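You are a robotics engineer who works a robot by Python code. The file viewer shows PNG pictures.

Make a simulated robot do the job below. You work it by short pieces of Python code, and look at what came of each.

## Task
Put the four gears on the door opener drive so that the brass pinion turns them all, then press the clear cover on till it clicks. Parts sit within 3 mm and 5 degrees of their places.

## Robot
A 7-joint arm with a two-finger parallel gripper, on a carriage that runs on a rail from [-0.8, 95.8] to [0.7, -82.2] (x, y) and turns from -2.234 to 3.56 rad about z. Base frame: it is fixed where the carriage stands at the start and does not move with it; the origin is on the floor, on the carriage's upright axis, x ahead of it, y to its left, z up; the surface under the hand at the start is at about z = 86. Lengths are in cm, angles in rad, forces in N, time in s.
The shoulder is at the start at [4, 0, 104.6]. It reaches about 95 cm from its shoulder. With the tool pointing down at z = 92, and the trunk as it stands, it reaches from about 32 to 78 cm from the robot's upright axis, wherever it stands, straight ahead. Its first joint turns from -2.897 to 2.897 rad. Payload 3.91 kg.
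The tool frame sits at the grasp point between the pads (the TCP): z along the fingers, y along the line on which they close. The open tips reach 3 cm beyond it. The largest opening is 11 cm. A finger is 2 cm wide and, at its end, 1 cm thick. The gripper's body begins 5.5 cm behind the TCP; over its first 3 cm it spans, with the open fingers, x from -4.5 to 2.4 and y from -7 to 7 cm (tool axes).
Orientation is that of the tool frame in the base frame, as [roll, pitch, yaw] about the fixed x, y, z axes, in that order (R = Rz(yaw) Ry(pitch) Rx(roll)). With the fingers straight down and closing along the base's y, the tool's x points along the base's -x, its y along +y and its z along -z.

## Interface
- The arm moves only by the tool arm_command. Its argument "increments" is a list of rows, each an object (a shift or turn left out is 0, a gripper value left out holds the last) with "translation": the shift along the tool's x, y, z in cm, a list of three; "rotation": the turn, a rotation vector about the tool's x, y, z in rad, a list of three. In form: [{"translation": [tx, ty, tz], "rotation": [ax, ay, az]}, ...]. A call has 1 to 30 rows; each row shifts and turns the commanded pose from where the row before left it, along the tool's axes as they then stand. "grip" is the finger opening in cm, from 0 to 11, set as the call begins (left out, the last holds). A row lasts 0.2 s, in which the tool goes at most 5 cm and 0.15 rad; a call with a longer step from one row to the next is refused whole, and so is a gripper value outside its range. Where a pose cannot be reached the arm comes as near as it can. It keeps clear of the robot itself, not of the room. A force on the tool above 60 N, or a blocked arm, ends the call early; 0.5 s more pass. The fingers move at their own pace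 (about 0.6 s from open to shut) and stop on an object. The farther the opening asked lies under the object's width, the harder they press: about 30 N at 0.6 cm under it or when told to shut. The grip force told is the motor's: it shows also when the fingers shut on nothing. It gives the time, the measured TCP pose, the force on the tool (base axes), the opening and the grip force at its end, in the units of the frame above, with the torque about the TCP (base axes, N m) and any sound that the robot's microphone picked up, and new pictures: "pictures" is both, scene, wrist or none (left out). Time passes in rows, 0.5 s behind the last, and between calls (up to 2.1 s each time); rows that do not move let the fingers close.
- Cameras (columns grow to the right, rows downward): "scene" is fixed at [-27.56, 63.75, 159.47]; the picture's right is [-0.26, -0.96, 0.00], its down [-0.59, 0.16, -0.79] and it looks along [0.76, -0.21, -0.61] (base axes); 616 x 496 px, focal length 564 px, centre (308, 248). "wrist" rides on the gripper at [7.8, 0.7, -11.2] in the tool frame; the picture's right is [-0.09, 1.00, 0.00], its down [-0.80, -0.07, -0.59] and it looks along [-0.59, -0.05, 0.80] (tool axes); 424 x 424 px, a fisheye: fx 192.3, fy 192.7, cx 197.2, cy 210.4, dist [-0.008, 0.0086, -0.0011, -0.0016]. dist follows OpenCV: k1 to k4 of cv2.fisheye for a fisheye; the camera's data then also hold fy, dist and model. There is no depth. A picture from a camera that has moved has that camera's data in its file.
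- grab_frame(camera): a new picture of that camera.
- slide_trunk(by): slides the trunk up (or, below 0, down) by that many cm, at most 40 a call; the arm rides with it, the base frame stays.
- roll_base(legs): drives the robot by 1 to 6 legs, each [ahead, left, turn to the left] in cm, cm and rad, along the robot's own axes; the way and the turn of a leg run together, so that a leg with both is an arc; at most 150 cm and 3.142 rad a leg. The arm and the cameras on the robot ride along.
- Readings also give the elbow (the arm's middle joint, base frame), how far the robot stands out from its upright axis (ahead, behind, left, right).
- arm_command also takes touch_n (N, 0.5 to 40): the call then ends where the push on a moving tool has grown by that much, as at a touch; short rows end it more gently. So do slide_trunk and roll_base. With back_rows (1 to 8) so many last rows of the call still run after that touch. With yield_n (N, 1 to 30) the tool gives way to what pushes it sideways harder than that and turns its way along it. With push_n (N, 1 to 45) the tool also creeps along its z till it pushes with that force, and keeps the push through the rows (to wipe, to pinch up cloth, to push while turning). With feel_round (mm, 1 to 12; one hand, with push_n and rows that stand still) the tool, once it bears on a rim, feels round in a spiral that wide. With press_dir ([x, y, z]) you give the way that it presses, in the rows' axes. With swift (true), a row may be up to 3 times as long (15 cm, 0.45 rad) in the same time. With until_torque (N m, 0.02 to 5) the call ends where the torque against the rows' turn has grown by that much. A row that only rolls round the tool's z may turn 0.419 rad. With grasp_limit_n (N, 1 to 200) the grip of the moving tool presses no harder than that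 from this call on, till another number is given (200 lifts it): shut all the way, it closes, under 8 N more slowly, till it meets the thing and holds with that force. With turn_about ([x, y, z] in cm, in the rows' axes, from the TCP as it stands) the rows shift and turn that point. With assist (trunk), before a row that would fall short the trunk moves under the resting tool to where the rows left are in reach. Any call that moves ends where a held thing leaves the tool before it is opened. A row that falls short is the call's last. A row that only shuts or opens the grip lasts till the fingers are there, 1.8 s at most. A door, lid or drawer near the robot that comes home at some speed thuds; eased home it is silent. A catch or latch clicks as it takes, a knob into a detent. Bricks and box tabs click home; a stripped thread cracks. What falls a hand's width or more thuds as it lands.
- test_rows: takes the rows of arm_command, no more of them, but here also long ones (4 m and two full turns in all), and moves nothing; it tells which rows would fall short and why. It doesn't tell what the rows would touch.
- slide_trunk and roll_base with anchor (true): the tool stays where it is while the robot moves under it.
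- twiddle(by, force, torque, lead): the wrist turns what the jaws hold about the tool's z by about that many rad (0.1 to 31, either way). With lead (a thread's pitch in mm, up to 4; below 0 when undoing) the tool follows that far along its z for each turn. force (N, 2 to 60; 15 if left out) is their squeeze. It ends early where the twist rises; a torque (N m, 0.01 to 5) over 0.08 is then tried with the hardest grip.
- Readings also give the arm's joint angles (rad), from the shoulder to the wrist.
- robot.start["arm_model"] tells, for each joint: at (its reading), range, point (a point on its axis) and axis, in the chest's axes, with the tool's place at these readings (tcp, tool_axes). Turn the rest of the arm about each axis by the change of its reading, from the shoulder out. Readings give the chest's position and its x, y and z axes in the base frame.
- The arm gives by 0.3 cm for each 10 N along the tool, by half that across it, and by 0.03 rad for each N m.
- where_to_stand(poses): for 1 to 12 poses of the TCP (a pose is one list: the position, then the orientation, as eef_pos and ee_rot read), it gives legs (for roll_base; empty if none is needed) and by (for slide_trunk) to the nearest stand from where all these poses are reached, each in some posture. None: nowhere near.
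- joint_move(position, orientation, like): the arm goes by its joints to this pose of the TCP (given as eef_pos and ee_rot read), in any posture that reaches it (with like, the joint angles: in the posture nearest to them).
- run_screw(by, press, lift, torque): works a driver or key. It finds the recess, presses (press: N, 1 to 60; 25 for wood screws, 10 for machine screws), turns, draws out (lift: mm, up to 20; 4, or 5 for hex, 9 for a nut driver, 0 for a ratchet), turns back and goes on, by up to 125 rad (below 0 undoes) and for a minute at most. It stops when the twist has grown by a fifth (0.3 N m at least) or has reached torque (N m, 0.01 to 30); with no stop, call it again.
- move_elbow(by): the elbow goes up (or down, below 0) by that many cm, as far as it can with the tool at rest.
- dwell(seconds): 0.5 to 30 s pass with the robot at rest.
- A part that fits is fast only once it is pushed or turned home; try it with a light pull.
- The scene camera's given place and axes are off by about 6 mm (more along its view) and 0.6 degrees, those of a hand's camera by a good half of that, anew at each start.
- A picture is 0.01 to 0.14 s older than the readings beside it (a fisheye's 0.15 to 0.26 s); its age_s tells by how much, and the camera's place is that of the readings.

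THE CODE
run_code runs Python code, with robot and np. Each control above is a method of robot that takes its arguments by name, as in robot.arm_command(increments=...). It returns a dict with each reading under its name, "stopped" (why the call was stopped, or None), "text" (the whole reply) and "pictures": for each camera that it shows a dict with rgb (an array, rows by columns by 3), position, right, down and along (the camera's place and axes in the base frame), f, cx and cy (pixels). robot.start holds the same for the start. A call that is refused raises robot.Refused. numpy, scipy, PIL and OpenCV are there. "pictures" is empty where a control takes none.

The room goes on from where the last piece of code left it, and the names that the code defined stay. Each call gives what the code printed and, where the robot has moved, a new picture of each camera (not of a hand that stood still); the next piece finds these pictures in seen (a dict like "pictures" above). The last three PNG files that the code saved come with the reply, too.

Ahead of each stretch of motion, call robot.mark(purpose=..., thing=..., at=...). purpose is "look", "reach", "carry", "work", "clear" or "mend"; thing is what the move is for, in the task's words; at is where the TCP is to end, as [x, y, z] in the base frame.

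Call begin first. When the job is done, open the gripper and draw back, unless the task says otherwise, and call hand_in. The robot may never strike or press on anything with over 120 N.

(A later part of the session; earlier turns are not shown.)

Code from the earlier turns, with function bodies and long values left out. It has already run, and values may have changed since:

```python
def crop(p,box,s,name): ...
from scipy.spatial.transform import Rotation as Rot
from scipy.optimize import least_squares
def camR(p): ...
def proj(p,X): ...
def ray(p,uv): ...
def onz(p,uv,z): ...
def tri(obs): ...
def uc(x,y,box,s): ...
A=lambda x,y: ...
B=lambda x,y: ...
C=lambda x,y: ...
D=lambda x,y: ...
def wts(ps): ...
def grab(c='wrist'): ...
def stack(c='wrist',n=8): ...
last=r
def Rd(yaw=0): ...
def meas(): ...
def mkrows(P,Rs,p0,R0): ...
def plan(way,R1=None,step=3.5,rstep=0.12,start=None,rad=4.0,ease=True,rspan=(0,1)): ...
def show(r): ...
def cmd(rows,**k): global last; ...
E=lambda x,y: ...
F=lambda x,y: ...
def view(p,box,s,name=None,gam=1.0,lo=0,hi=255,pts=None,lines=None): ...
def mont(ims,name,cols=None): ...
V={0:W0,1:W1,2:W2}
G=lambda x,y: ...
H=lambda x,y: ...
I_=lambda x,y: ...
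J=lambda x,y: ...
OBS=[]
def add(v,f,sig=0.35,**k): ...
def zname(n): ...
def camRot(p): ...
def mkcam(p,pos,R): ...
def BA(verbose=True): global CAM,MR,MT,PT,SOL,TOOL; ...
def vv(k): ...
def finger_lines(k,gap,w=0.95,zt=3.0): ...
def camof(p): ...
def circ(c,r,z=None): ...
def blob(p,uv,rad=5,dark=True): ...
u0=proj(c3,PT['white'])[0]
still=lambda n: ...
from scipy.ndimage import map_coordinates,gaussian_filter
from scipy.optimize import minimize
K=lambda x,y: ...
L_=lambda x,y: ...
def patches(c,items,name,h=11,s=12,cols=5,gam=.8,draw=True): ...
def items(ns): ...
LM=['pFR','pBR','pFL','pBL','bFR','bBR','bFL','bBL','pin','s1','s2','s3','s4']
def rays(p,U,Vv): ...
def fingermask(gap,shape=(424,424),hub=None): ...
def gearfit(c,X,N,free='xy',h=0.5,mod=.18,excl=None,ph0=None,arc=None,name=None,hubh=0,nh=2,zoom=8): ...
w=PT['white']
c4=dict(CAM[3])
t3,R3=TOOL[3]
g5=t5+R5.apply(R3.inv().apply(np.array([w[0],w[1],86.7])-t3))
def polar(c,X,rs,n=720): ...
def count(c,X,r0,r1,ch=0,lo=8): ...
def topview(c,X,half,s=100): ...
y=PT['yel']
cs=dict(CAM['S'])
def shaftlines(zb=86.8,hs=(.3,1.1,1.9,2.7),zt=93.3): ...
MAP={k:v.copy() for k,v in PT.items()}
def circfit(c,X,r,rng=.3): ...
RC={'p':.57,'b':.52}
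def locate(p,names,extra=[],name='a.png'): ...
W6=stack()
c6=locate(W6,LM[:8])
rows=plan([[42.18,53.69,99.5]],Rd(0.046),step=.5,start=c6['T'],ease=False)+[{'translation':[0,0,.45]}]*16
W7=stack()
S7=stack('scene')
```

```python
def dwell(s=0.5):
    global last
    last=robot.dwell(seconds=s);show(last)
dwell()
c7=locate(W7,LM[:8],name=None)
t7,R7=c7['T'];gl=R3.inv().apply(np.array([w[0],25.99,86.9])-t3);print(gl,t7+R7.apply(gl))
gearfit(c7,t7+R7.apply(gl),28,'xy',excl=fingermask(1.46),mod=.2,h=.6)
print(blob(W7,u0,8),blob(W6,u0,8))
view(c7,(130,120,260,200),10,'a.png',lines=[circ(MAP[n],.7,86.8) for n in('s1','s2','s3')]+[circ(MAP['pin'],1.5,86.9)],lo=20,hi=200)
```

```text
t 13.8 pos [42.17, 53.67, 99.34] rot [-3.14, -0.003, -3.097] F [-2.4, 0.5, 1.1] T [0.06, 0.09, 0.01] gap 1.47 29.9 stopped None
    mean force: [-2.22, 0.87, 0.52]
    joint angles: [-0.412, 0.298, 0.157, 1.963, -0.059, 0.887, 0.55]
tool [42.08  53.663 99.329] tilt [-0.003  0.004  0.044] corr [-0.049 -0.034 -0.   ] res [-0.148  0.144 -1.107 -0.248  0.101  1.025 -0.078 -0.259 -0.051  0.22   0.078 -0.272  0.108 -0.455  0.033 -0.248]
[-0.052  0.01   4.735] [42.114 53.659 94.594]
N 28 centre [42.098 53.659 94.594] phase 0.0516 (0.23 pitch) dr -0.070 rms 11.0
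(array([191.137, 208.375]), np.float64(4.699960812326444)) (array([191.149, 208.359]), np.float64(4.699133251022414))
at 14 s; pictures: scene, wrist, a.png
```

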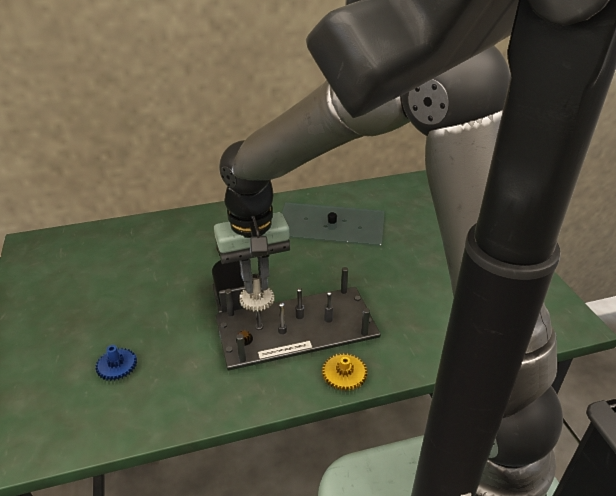

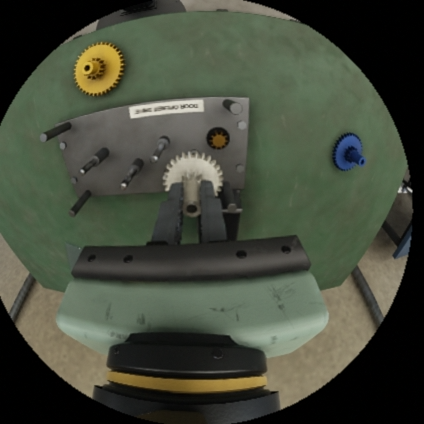

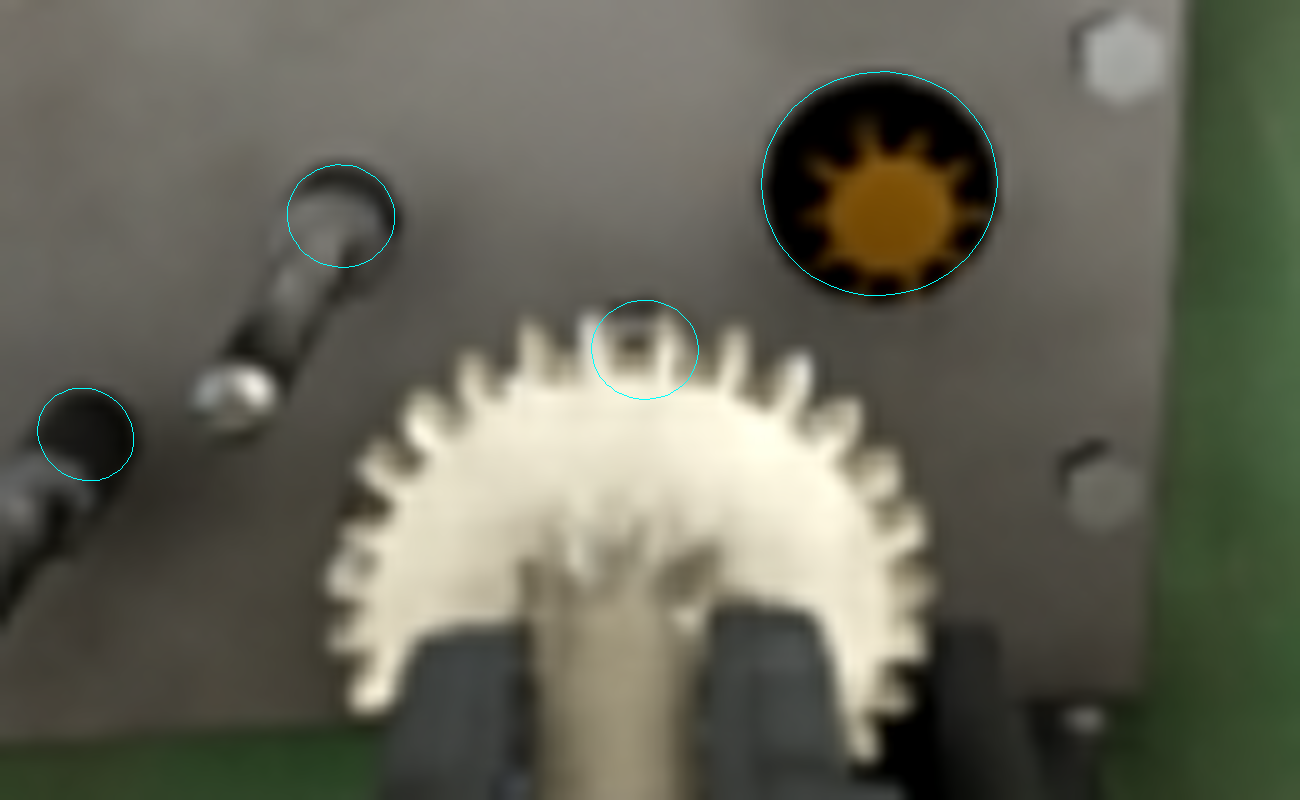

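```python
def wrow(d,yaw=0):
    R=meas()[1];return {'translation':[float(x) for x in R.inv().apply(d)],'rotation':[0,0,-float(yaw)]}
cmd([wrow([-.09,.03,-.15])]+[wrow([0,0,-.45])]*16,touch_n=8)
W8=stack();S8=stack('scene')
mont([view(W8,(130,120,260,240),6),view(S8,(215,270,315,370),7)],'a.png')
```

```text
t 17.6 pos [42.01, 53.91, 93.14] rot [3.135, -0.001, -3.089] F [-3.6, -1.0, 0.2] T [-0.01, 0.05, -0.05] gap 1.47 30.2 stopped stopped in row 17: the force on the tool changed by as much as was asked; the commanded pose now lies on the row's line, as far along as the tool got
    joint angles: [-0.419, 0.398, 0.148, 2.028, -0.079, 0.721, 0.559]
    joints allow a turn about the tool's z of: [3.491, -4.363]
    stopped in row 17: the force on the tool changed by as much as was asked; the commanded pose now lies on the row's line, as far along as the tool got
at 18 s; pictures: scene, wrist, a.png
```

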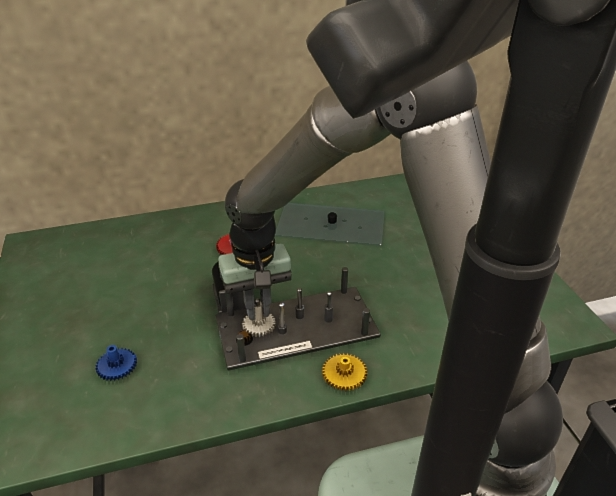

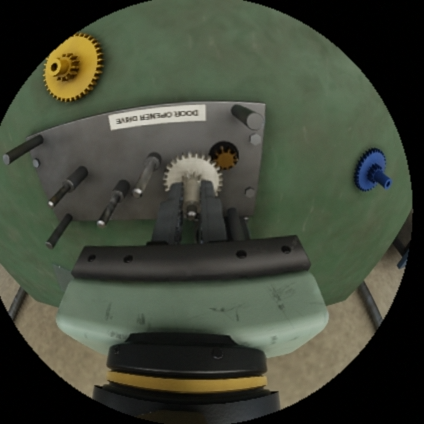

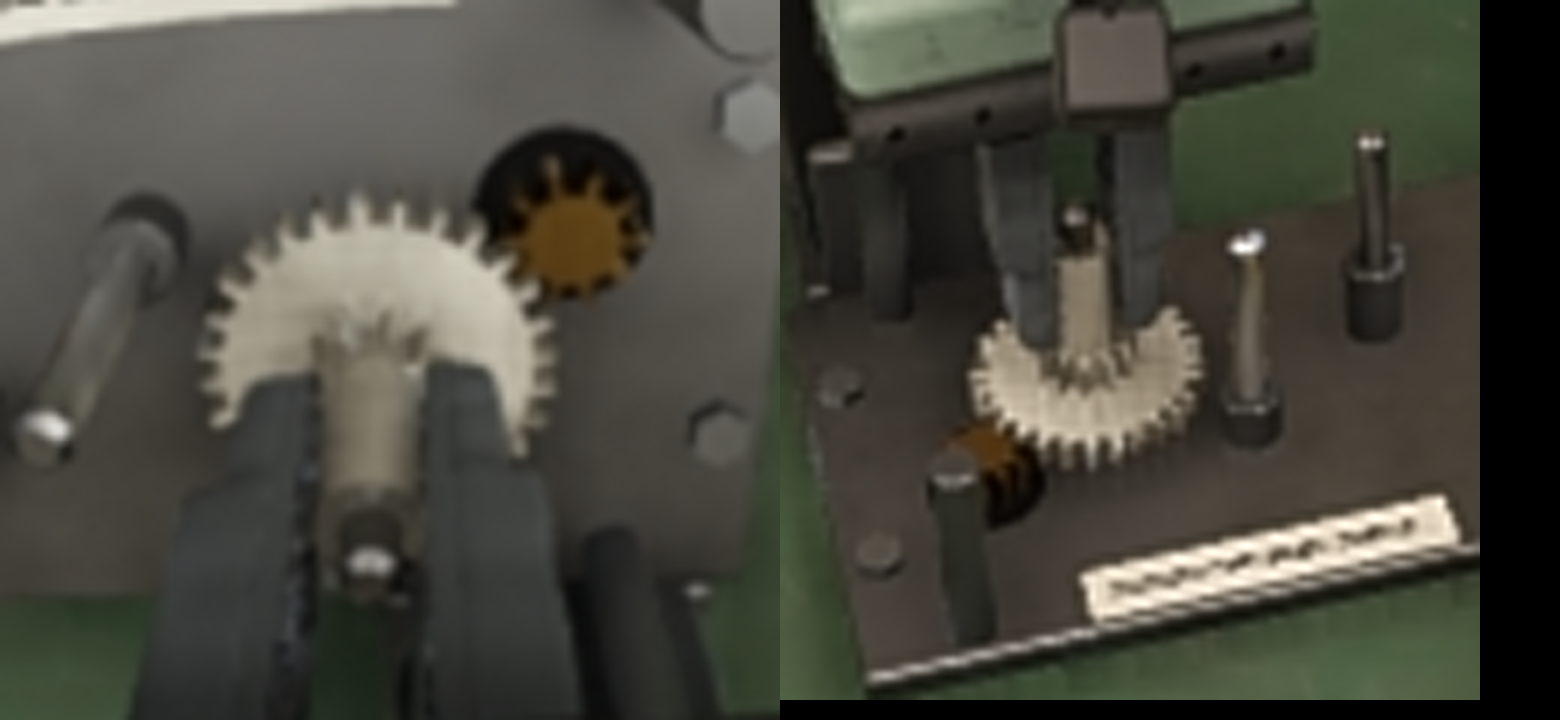

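```python
c8=locate(W8,['pFR','pBR','pFL','bFR','bFL','bBL'],name='b.png');t8,R8=c8['T']
Y,ph=gearfit(c8,t8+R8.apply(gl),28,'xy',excl=fingermask(1.46),mod=.2,h=.6)
p8,_=gearfit(c8,MAP['pin'],10,'xy',h=.7,nh=1,mod=.2,arc=(2.19,2.2))
p6,_=gearfit(c6,MAP['pin'],10,'xy',h=.7,nh=1,mod=.2)
view(c8,(185,130,255,190),16,'a.png',gam=.8)
view(S8,(230,305,290,355),20,'c.png',gam=.8)
```

```text
tool [42.029 53.638 93.187] tilt [0.006 0.002 0.053] corr [ 0.037 -0.205  0.018] res [ 0.009  0.172 -0.389 -0.272 -0.425  1.131 -0.274  0.214  0.227 -0.381  0.201 -0.31 ]
N 28 centre [42.082 53.679 88.452] phase 0.0584 (0.26 pitch) dr -0.080 rms 11.9
N 10 centre [39.985 56.771 88.244] phase 0.3232 (0.51 pitch) dr -0.011 rms 11.6
N 10 centre [40.027 56.792 88.244] phase 0.2971 (0.47 pitch) dr 0.044 rms 9.1
at 18 s; pictures: b.png, a.png, c.png
```

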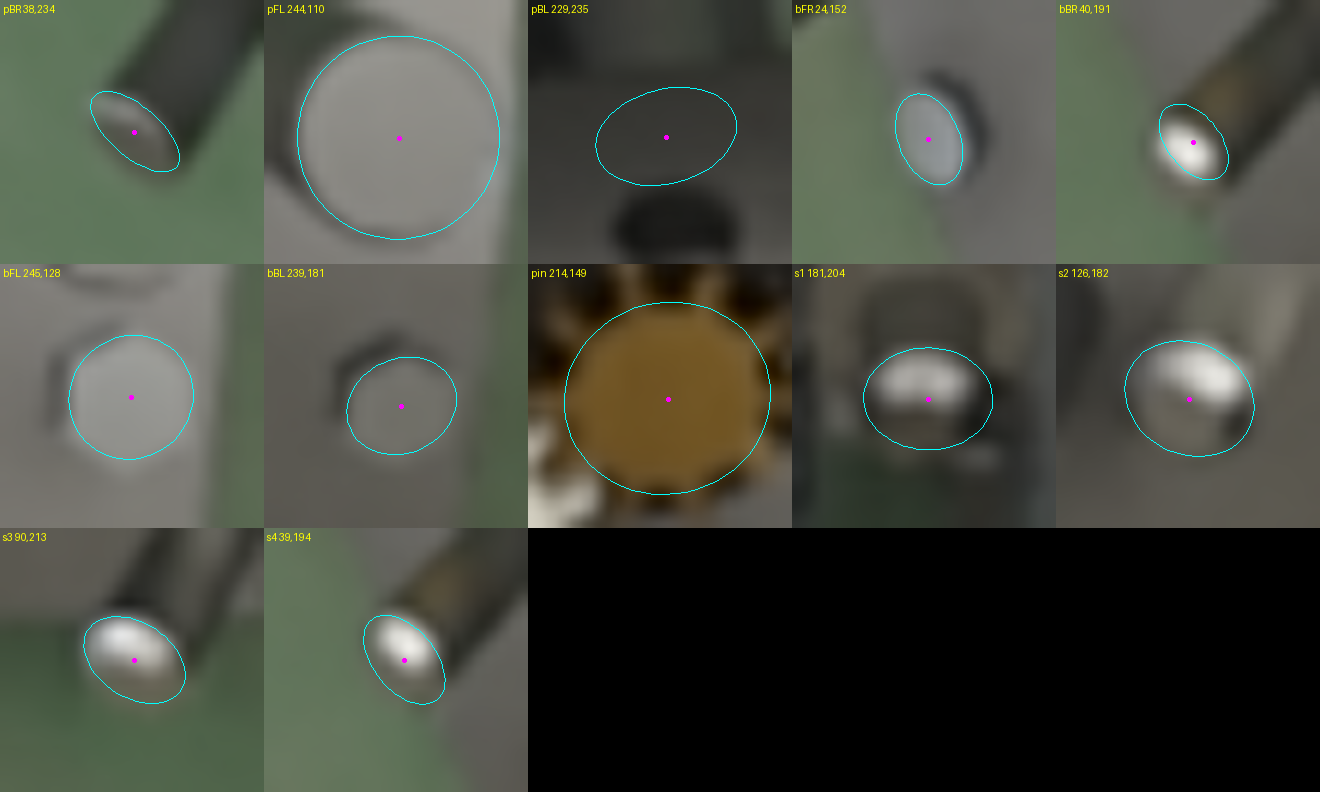

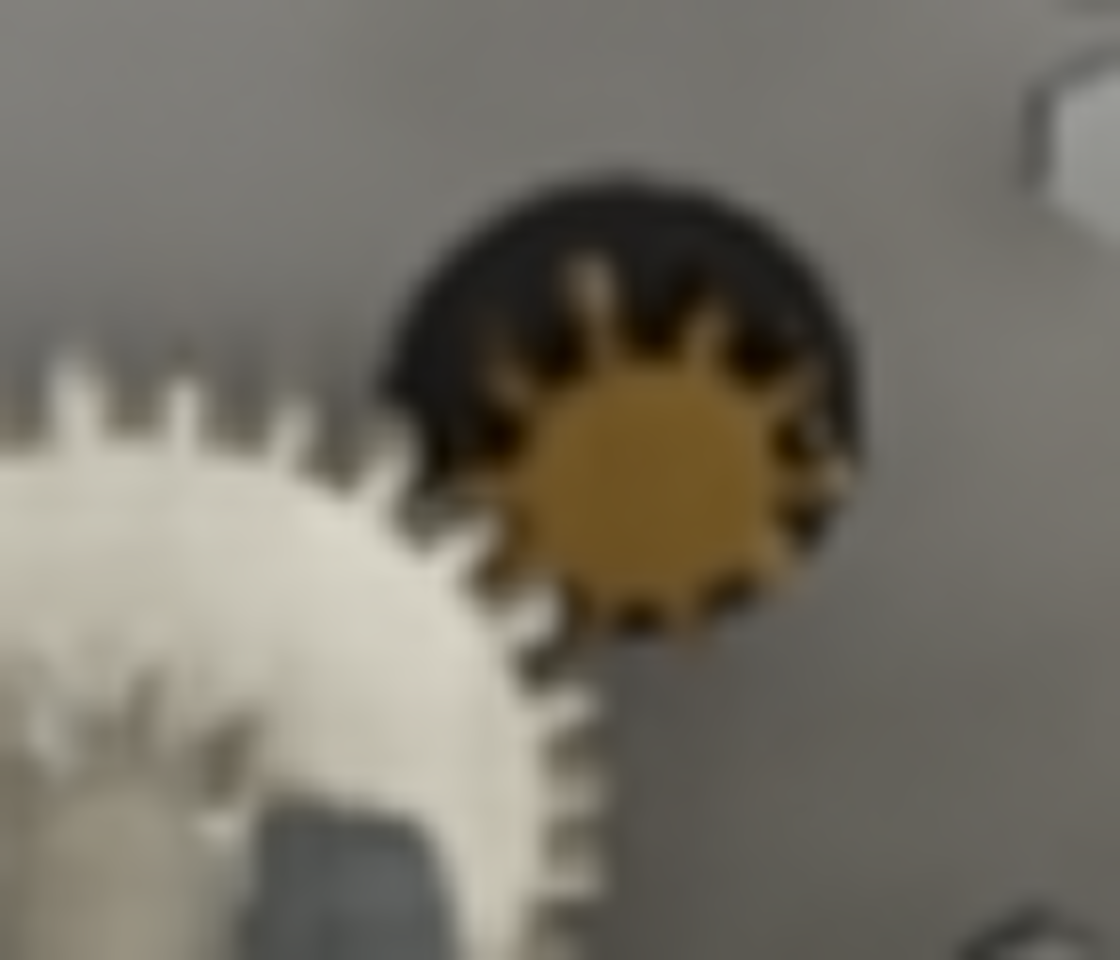

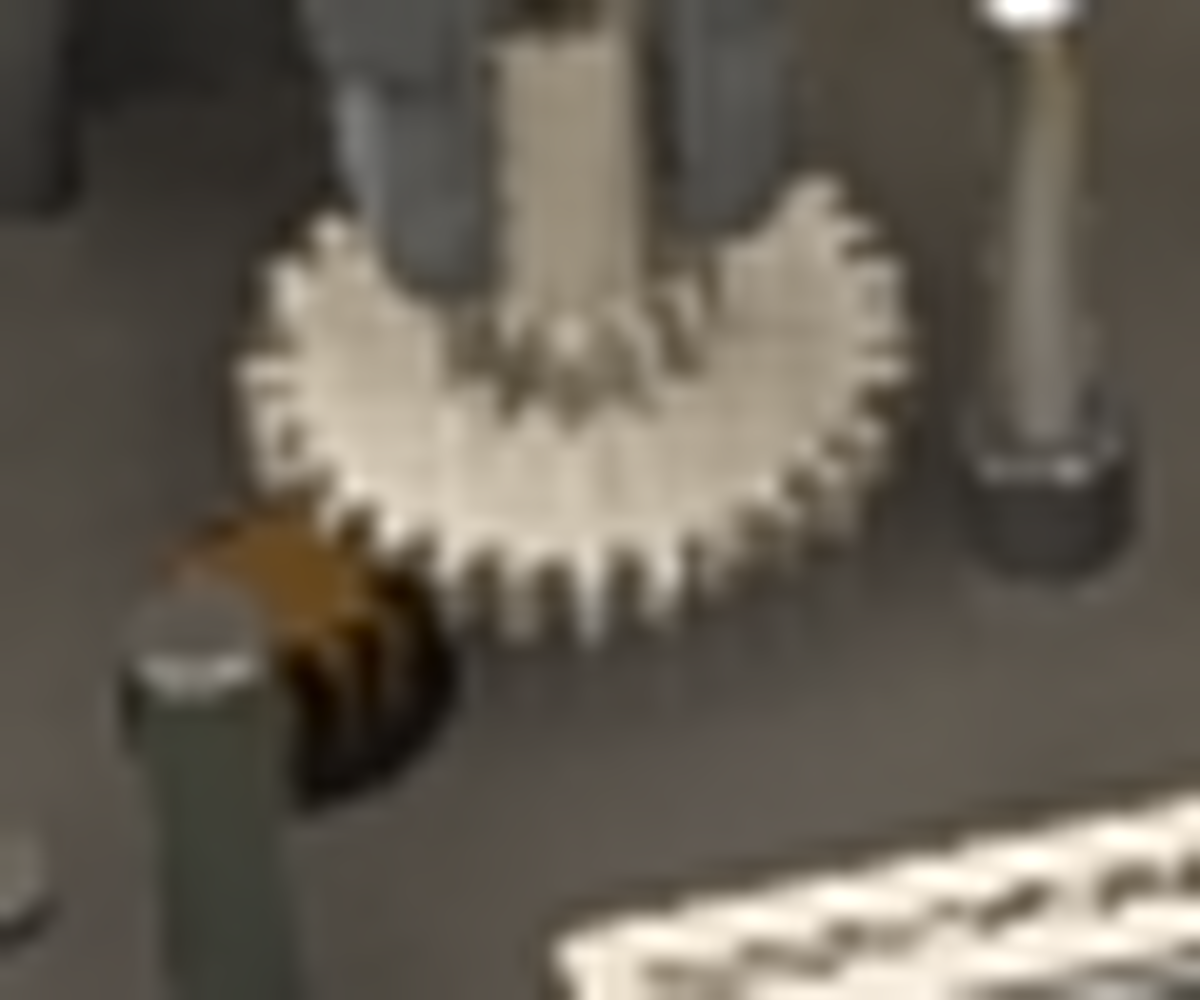

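```python
robot.mark(purpose="work",thing="white gear",at=[42.0,53.68,92.6])
cmd([wrow([-.04,0,0])]+still(5),push_n=6)
W9=stack()
c9=locate(W9,['pFR','pBR','pFL','bFR','bFL','bBL'],name=None);t9,R9=c9['T']
Y,ph=gearfit(c9,t9+R9.apply(gl),28,'xy',excl=fingermask(1.46),mod=.2,h=.6)
view(c9,(155,130,255,230),11,'a.png',gam=.8)
```

```text
t 19.0 pos [42.01, 53.92, 93.14] rot [3.135, -0.001, -3.089] F [-4.4, 0.7, 5.7] T [-0.06, 0.08, 0.0] gap 1.47 30.3 stopped None
    mean force: [-3.68, -0.02, 5.82]
    joint angles: [-0.419, 0.4, 0.148, 2.026, -0.08, 0.721, 0.559]
    joints allow a turn about the tool's z of: [3.491, -4.363]
tool [42.03  53.642 93.183] tilt [0.006 0.002 0.053] corr [ 0.038 -0.211  0.017] res [-0.031  0.188 -0.242 -0.281 -0.41   1.124 -0.332  0.2    0.207 -0.4    0.187 -0.314]
N 28 centre [42.086 53.678 88.449] phase 0.0582 (0.26 pitch) dr -0.075 rms 12.0
at 19 s; pictures: scene, wrist, a.png
```

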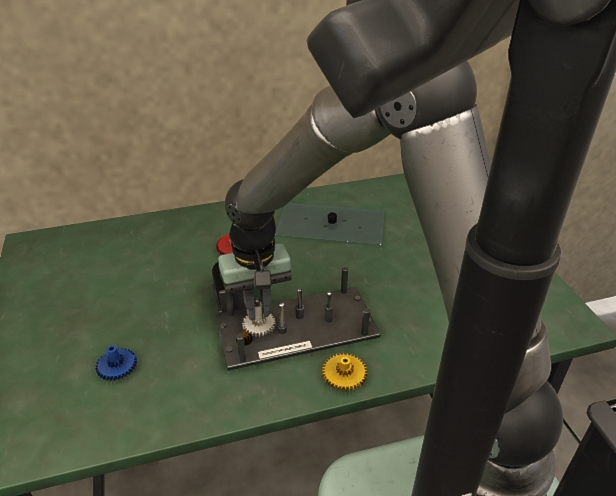

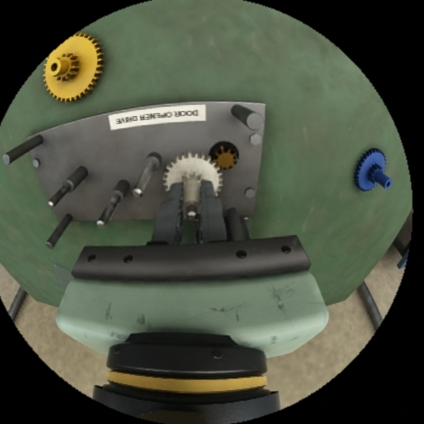

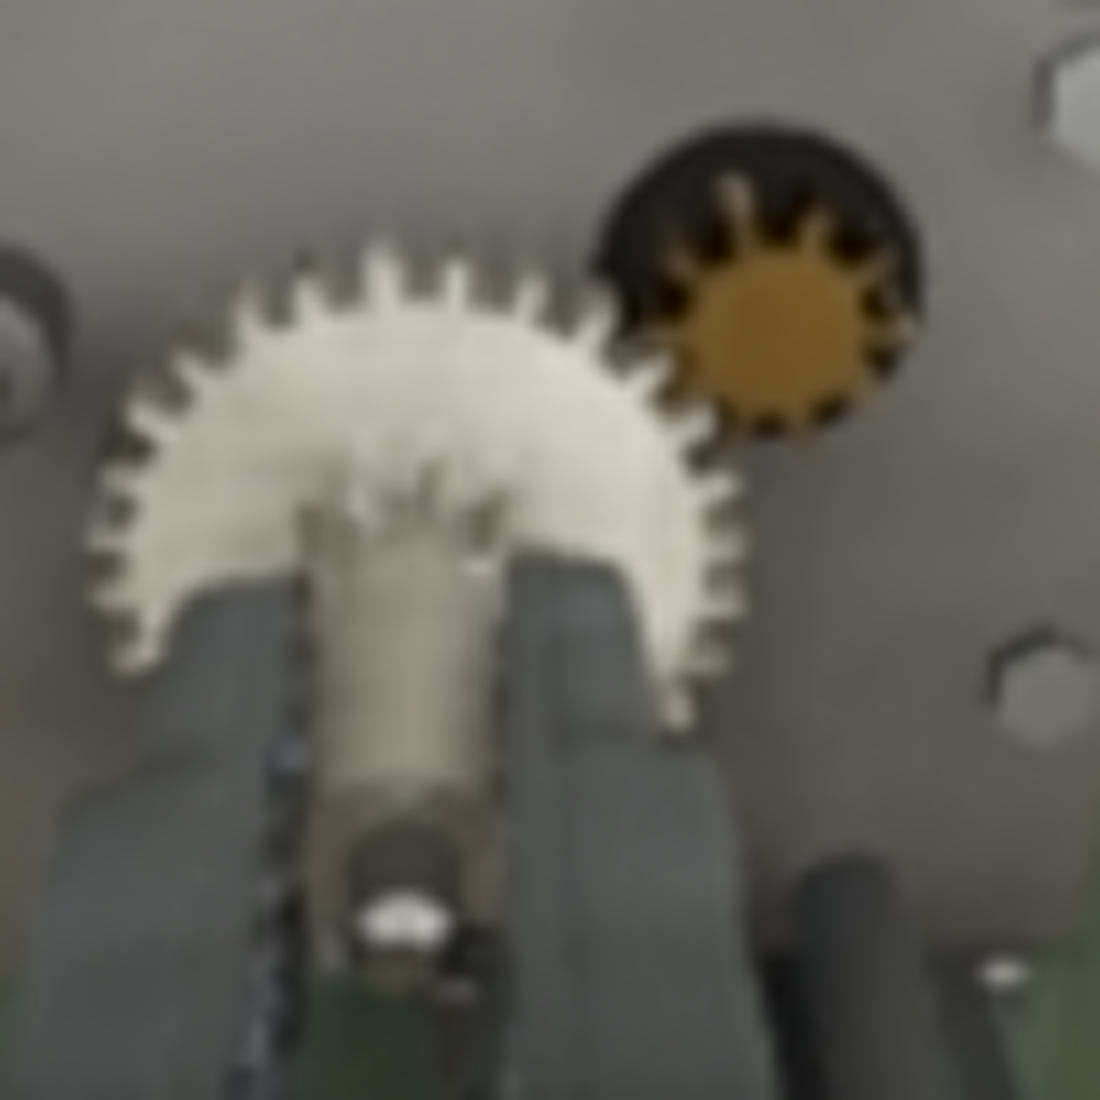

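```python
def samp(c,x0,x1,y0,y1,z,st=.1):
    Xg,Yg=np.meshgrid(np.arange(x0,x1,st),np.arange(y0,y1,st),indexing='ij');uv=proj(c,np.c_[Xg.ravel(),Yg.ravel(),np.full(Xg.size,z)])
    return map_coordinates(c['avg'].mean(2),[uv[:,1],uv[:,0]],order=1).reshape(Xg.shape)
def sweep(a,b,box,zs,s1=1.5,s2=5):
    out=[]
    for z in zs:
        q=[]
        for c in(a,b):
            i=np.log(samp(c,*box,z)+1);i=(gaussian_filter(i,s1)-gaussian_filter(i,s2))[6:-6,6:-6];q.append((i-i.mean())/i.std())
        out.append((q[0]*q[1]).mean())
    k=np.argmax(out);return round(zs[k],2),round(out[k],2)
zs=np.arange(84.5,87.5,.05)
print('table left',sweep(CAM[5],c8,(32,52,63,74),zs),sweep(CAM[5],c6,(32,52,63,74),zs),sweep(c6,c8,(32,52,63,74),zs),sweep(CAM[1],c8,(32,52,63,74),zs))
print('table right',sweep(CAM[5],CAM[3],(33,46,17,28),zs),sweep(CAM[5],CAM[2],(33,46,17,28),zs),sweep(CAM[1],CAM[2],(33,46,15,31),zs))
print('label',sweep(CAM[5],c8,(34.5,38,45,56),zs),sweep(CAM[5],c6,(34.5,38,45,56),zs),sweep(c8,cs,(34.5,38,45,56),zs))
cs8=dict(CAM['S']);cs8['avg']=S8['avg']
for x in(42.08,42.22): gearfit(cs8,[x,53.69,88.3],28,'yz',mod=.2,h=.6,arc=(3.3,1.1),nh=1)
for x in(50.5,50.64):
    gearfit(cs,[x,26.02,86.8],28,'yz',mod=.2,h=.6,hubh=4.4);gearfit(CAM[1],[x,26.02,86.8],28,'yz',mod=.2,h=.6,hubh=4.4)
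pl=lambda z:np.array([[*MAP[n][:2],z] for n in('cFL','cFR','cBR')])
def dens(P): return np.concatenate([np.linspace(P[i],P[i+1],20) for i in range(len(P)-1)])
mont([view(cs,(215,345,265,375),14,lines=[pl(86.75),pl(85.75)],gam=.7),view(cs,(345,320,395,350),14,lines=[pl(86.75),pl(85.75)],gam=.7),view(CAM[3],(250,130,300,160),14,lines=[dens(pl(86.75)[1:]),dens(pl(85.75)[1:])],gam=.7),view(cs,(320,365,370,400),14,lines=[circ(y,3.8,86.9),circ(y,3.8,85.9)],gam=.7)],'a.png',2)
```

```text
table left (np.float64(85.95), np.float64(0.88)) (np.float64(86.3), np.float64(0.91)) (np.float64(85.85), np.float64(0.92)) (np.float64(85.9), np.float64(0.84))
table right (np.float64(85.45), np.float64(0.1)) (np.float64(86.0), np.float64(0.53)) (np.float64(85.9), np.float64(0.58))
label (np.float64(87.0), np.float64(0.99)) (np.float64(87.0), np.float64(0.99)) (np.float64(86.85), np.float64(0.93))
N 28 centre [42.08  53.735 88.233] phase 0.0565 (0.25 pitch) dr 0.051 rms 19.0
N 28 centre [42.22  53.748 88.073] phase 0.0676 (0.30 pitch) dr 0.055 rms 18.0
N 28 centre [50.5   26.    86.784] phase 0.0058 (0.03 pitch) dr -0.017 rms 16.1
N 28 centre [50.5   25.996 86.838] phase 0.0482 (0.21 pitch) dr 0.053 rms 9.9
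N 28 centre [50.64  25.931 86.689] phase 0.0071 (0.03 pitch) dr 0.044 rms 15.9
N 28 centre [50.64  25.994 86.822] phase 0.0326 (0.15 pitch) dr 0.012 rms 9.8
at 19 s; pictures: a.png
```

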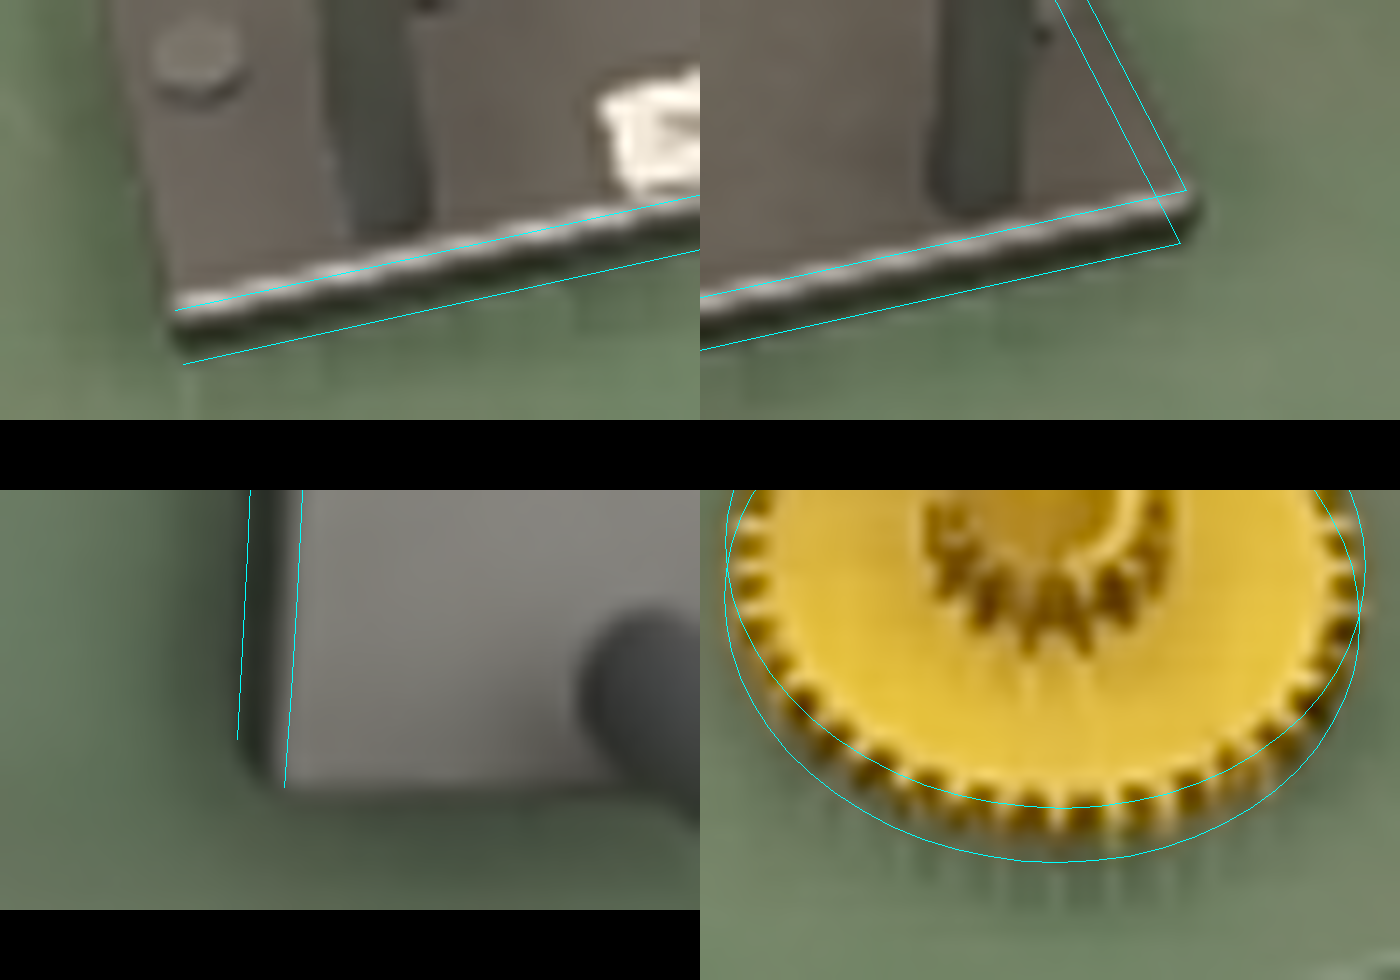

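```python
robot.mark(purpose="clear",thing="white gear",at=[42.0,53.7,99])
cmd([wrow([0,0,.1]),wrow([0,0,.1])],grip=3.5)
W10=stack();S10=stack('scene')
c10=locate(W10,['pFR','pBR','pFL','bFR','bFL','bBL'],name=None)
Y,ph=gearfit(c10,[42.08,53.68,88.45],28,'xy',excl=fingermask(3.5),mod=.2,h=.6,hubh=4.4)
mont([view(W10,(155,130,255,230),7),view(S10,(215,270,315,370),7)],'a.png')
```

```text
t 20.5 pos [42.02, 53.91, 93.14] rot [3.135, -0.001, -3.089] F [0.3, 0.8, 0.8] T [0.0, 0.0, 0.0] gap 3.56 0.0 stopped None
    joint angles: [-0.419, 0.398, 0.148, 2.028, -0.08, 0.721, 0.559]
    joints allow a turn about the tool's z of: [3.491, -4.363]
tool [42.029 53.571 93.174] tilt [0.006 0.002 0.053] corr [ 0.027 -0.275  0.008] res [-0.265  0.061  0.225 -0.132 -0.4    1.094 -0.454  0.111 -0.033 -0.485  0.298 -0.318]
N 28 centre [42.094 53.719 88.45 ] phase 0.0638 (0.28 pitch) dr -0.073 rms 14.5
at 21 s; pictures: scene, wrist, a.png
```

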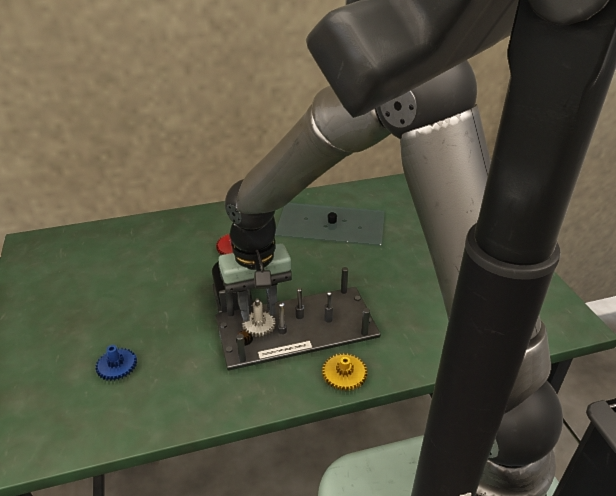

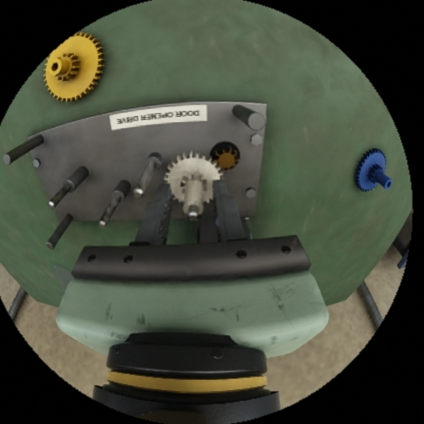

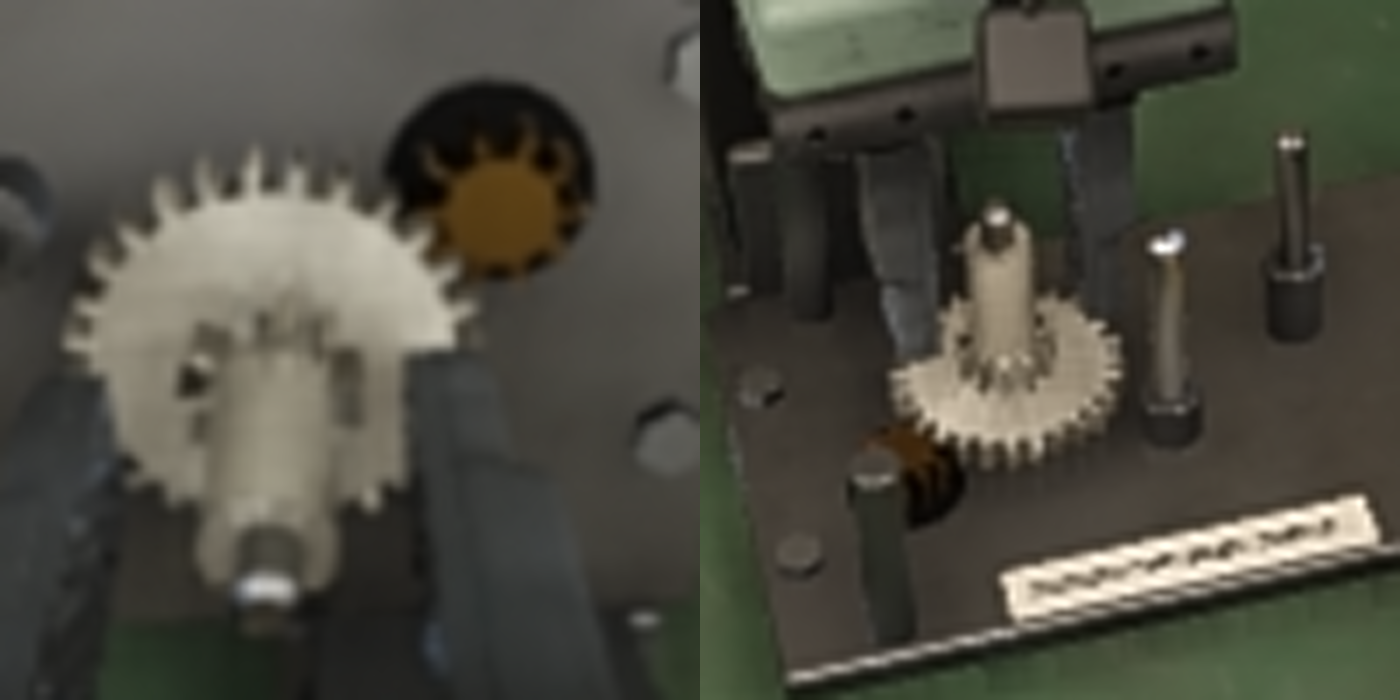

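```python
robot.mark(purpose="reach",thing="blue gear",at=[40.9,78.7,94.8])
rows=plan([[42.03,53.6,100.5],[40.9,78.7,99.5],[40.9,78.7,94.8]],Rd(0),start=c10['T'],rad=3.5,rspan=(.15,.9))
print(robot.test_rows(increments=rows)['text'])
cmd(rows)
W11=stack();S11=stack('scene');c11=camof(W11)
view(c11,(0,60,260,260),5,'a.png',gam=.8,pts=[MAP[n] for n in LM+['blue','red']])
view(S11,(225,285,295,355),14,'b.png',gam=.9)
```

```text
every row is in reach
t 23.8 pos [40.93, 78.99, 94.71] rot [3.141, 0.002, 3.137] F [0.8, -0.1, 0.6] T [-0.02, 0.0, -0.01] gap 3.56 0.0 stopped None
    joint angles: [-0.806, 0.733, 0.18, 1.384, -0.143, 1.037, 1.014]
    joints allow a turn about the tool's z of: [2.618, -4.538]
at 24 s; pictures: scene, wrist, a.png, b.png
```

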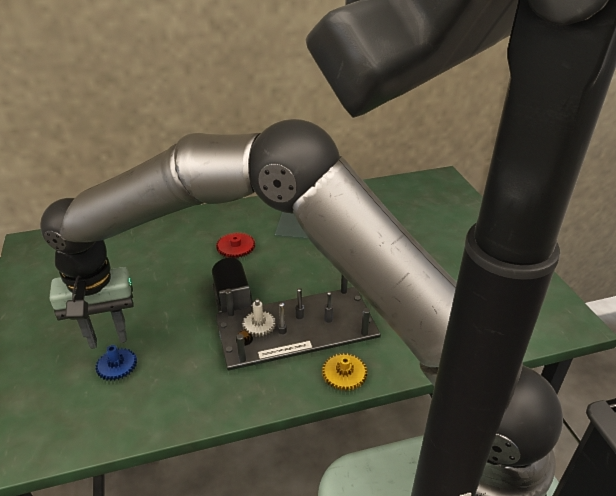

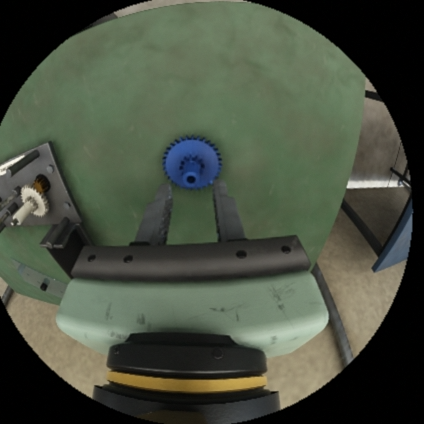

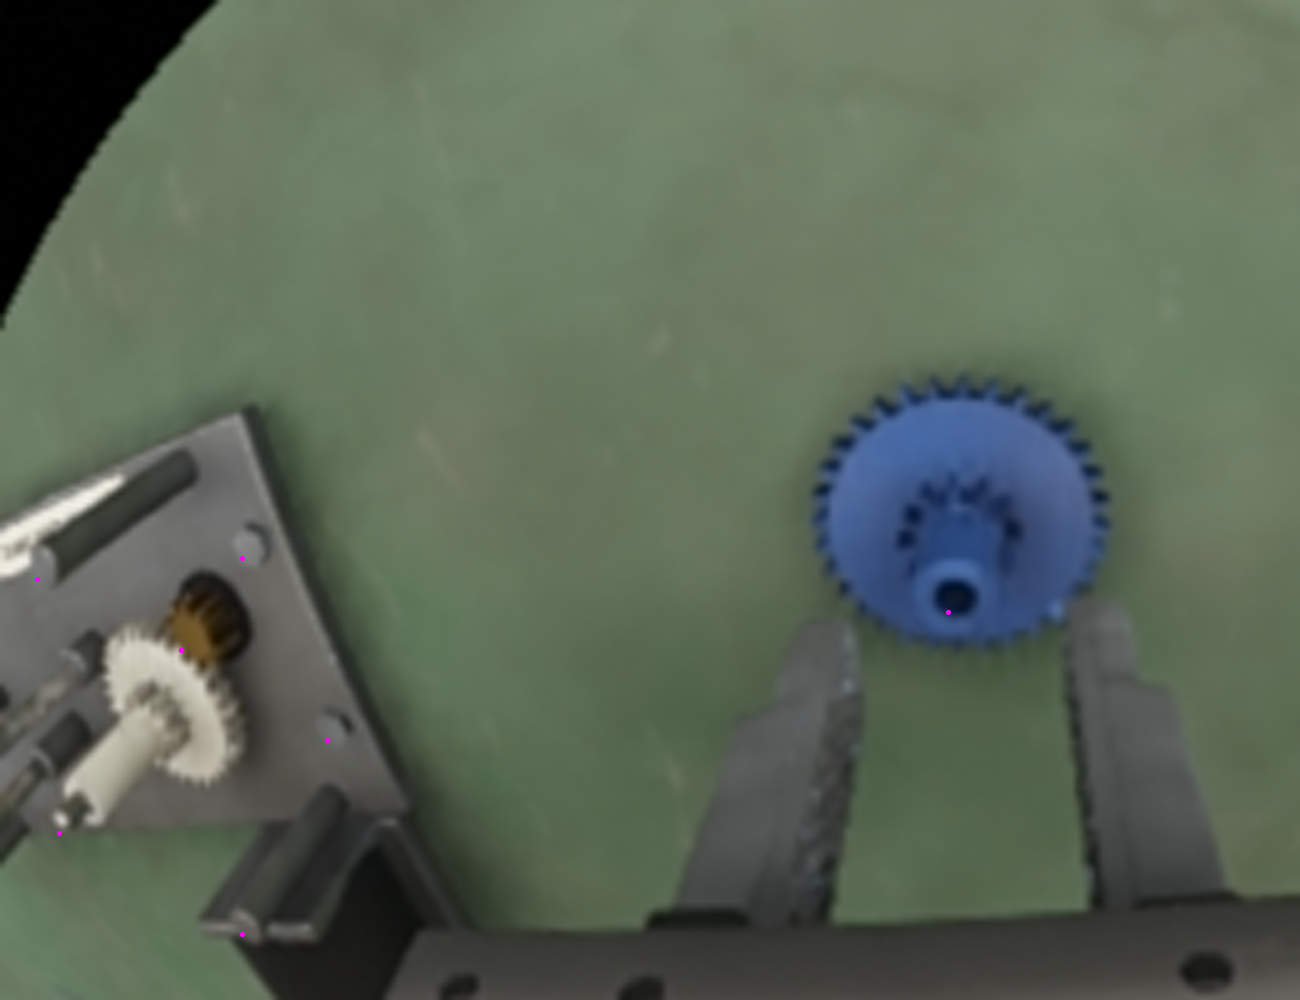

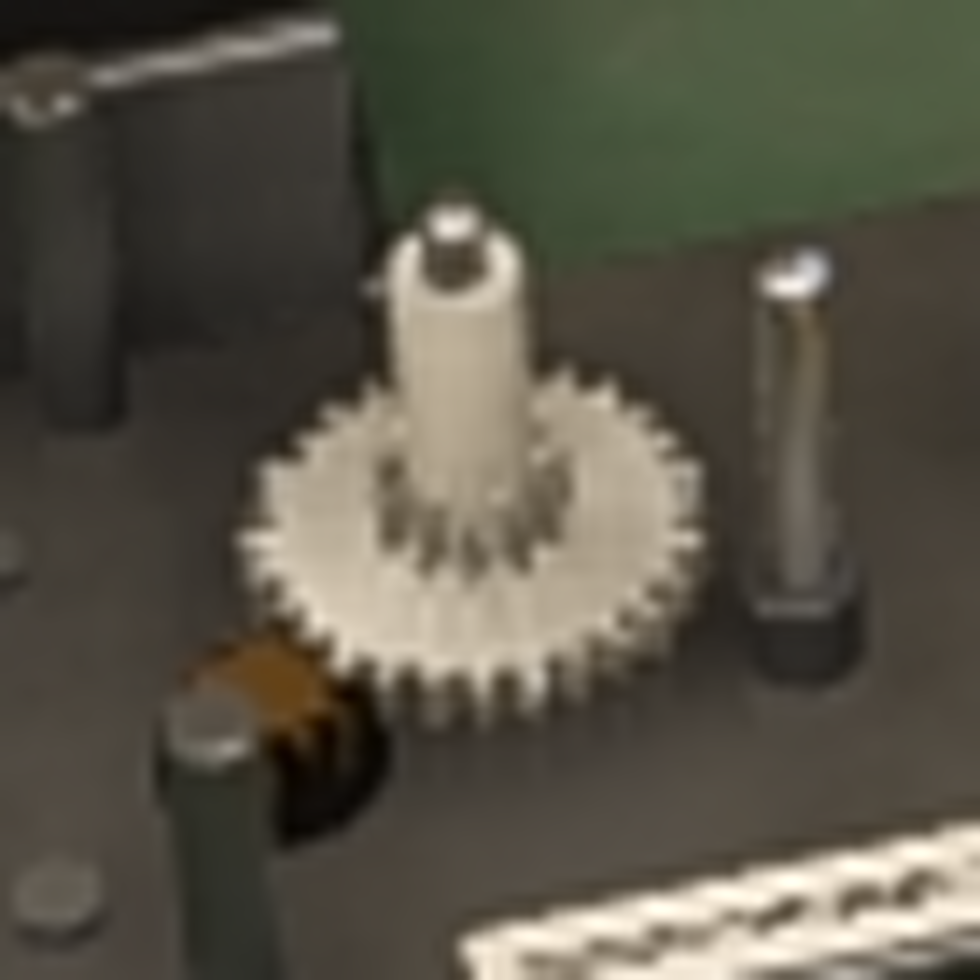

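```python
M_=lambda x,y:uc(x,y,(0,60),5)
V[8]=W10;V[11]=W11;V[6]=W6
for k,c,ns in((6,c6,LM[:8]),(8,c10,['pFR','pBR','pFL','bFR','bFL','bBL'])):
    for n in ns: OBS.append((k,n,proj(c,circfit(c,MAP[n],RC[n[0]]))[0],.35))
OBS.append((6,'pin',proj(c6,p6)[0],.3))
p10,_=gearfit(c10,MAP['pin'],10,'xy',h=.7,nh=1,mod=.2,arc=(2.19,2.2));OBS.append((8,'pin',proj(c10,p10)[0],.3))
for k,c in((6,c6),(8,c10)):
    for n,rr in(('yel',5),('blue',3)):
        u=blob(c,proj(c,MAP[n])[0],rr)[0];print(k,n,u-proj(c,MAP[n])[0]);OBS.append((k,n,u,.4))
u=blob(W11,M_(955,598),6.5)[0];print(u,M_(955,598));OBS.append((11,'blue',u,.3))
view(W11,(0,135,90,255),12,'a.png',gam=.8)
view(S11,(70,315,145,385),14,'b.png',gam=.8)
patches(c10,[(n,MAP[n],.4) for n in('yel','blue')],'c.png')
```

```text
N 10 centre [40.01  56.811 88.244] phase 0.3410 (0.54 pitch) dr -0.021 rms 10.2
6 yel [ 0.471 -0.095]
6 blue [-0.307  0.425]
8 yel [0.678 0.198]
8 blue [-0.093  0.142]
[190.706 179.141] [190.6 179.2]
at 24 s; pictures: a.png, b.png, c.png
```

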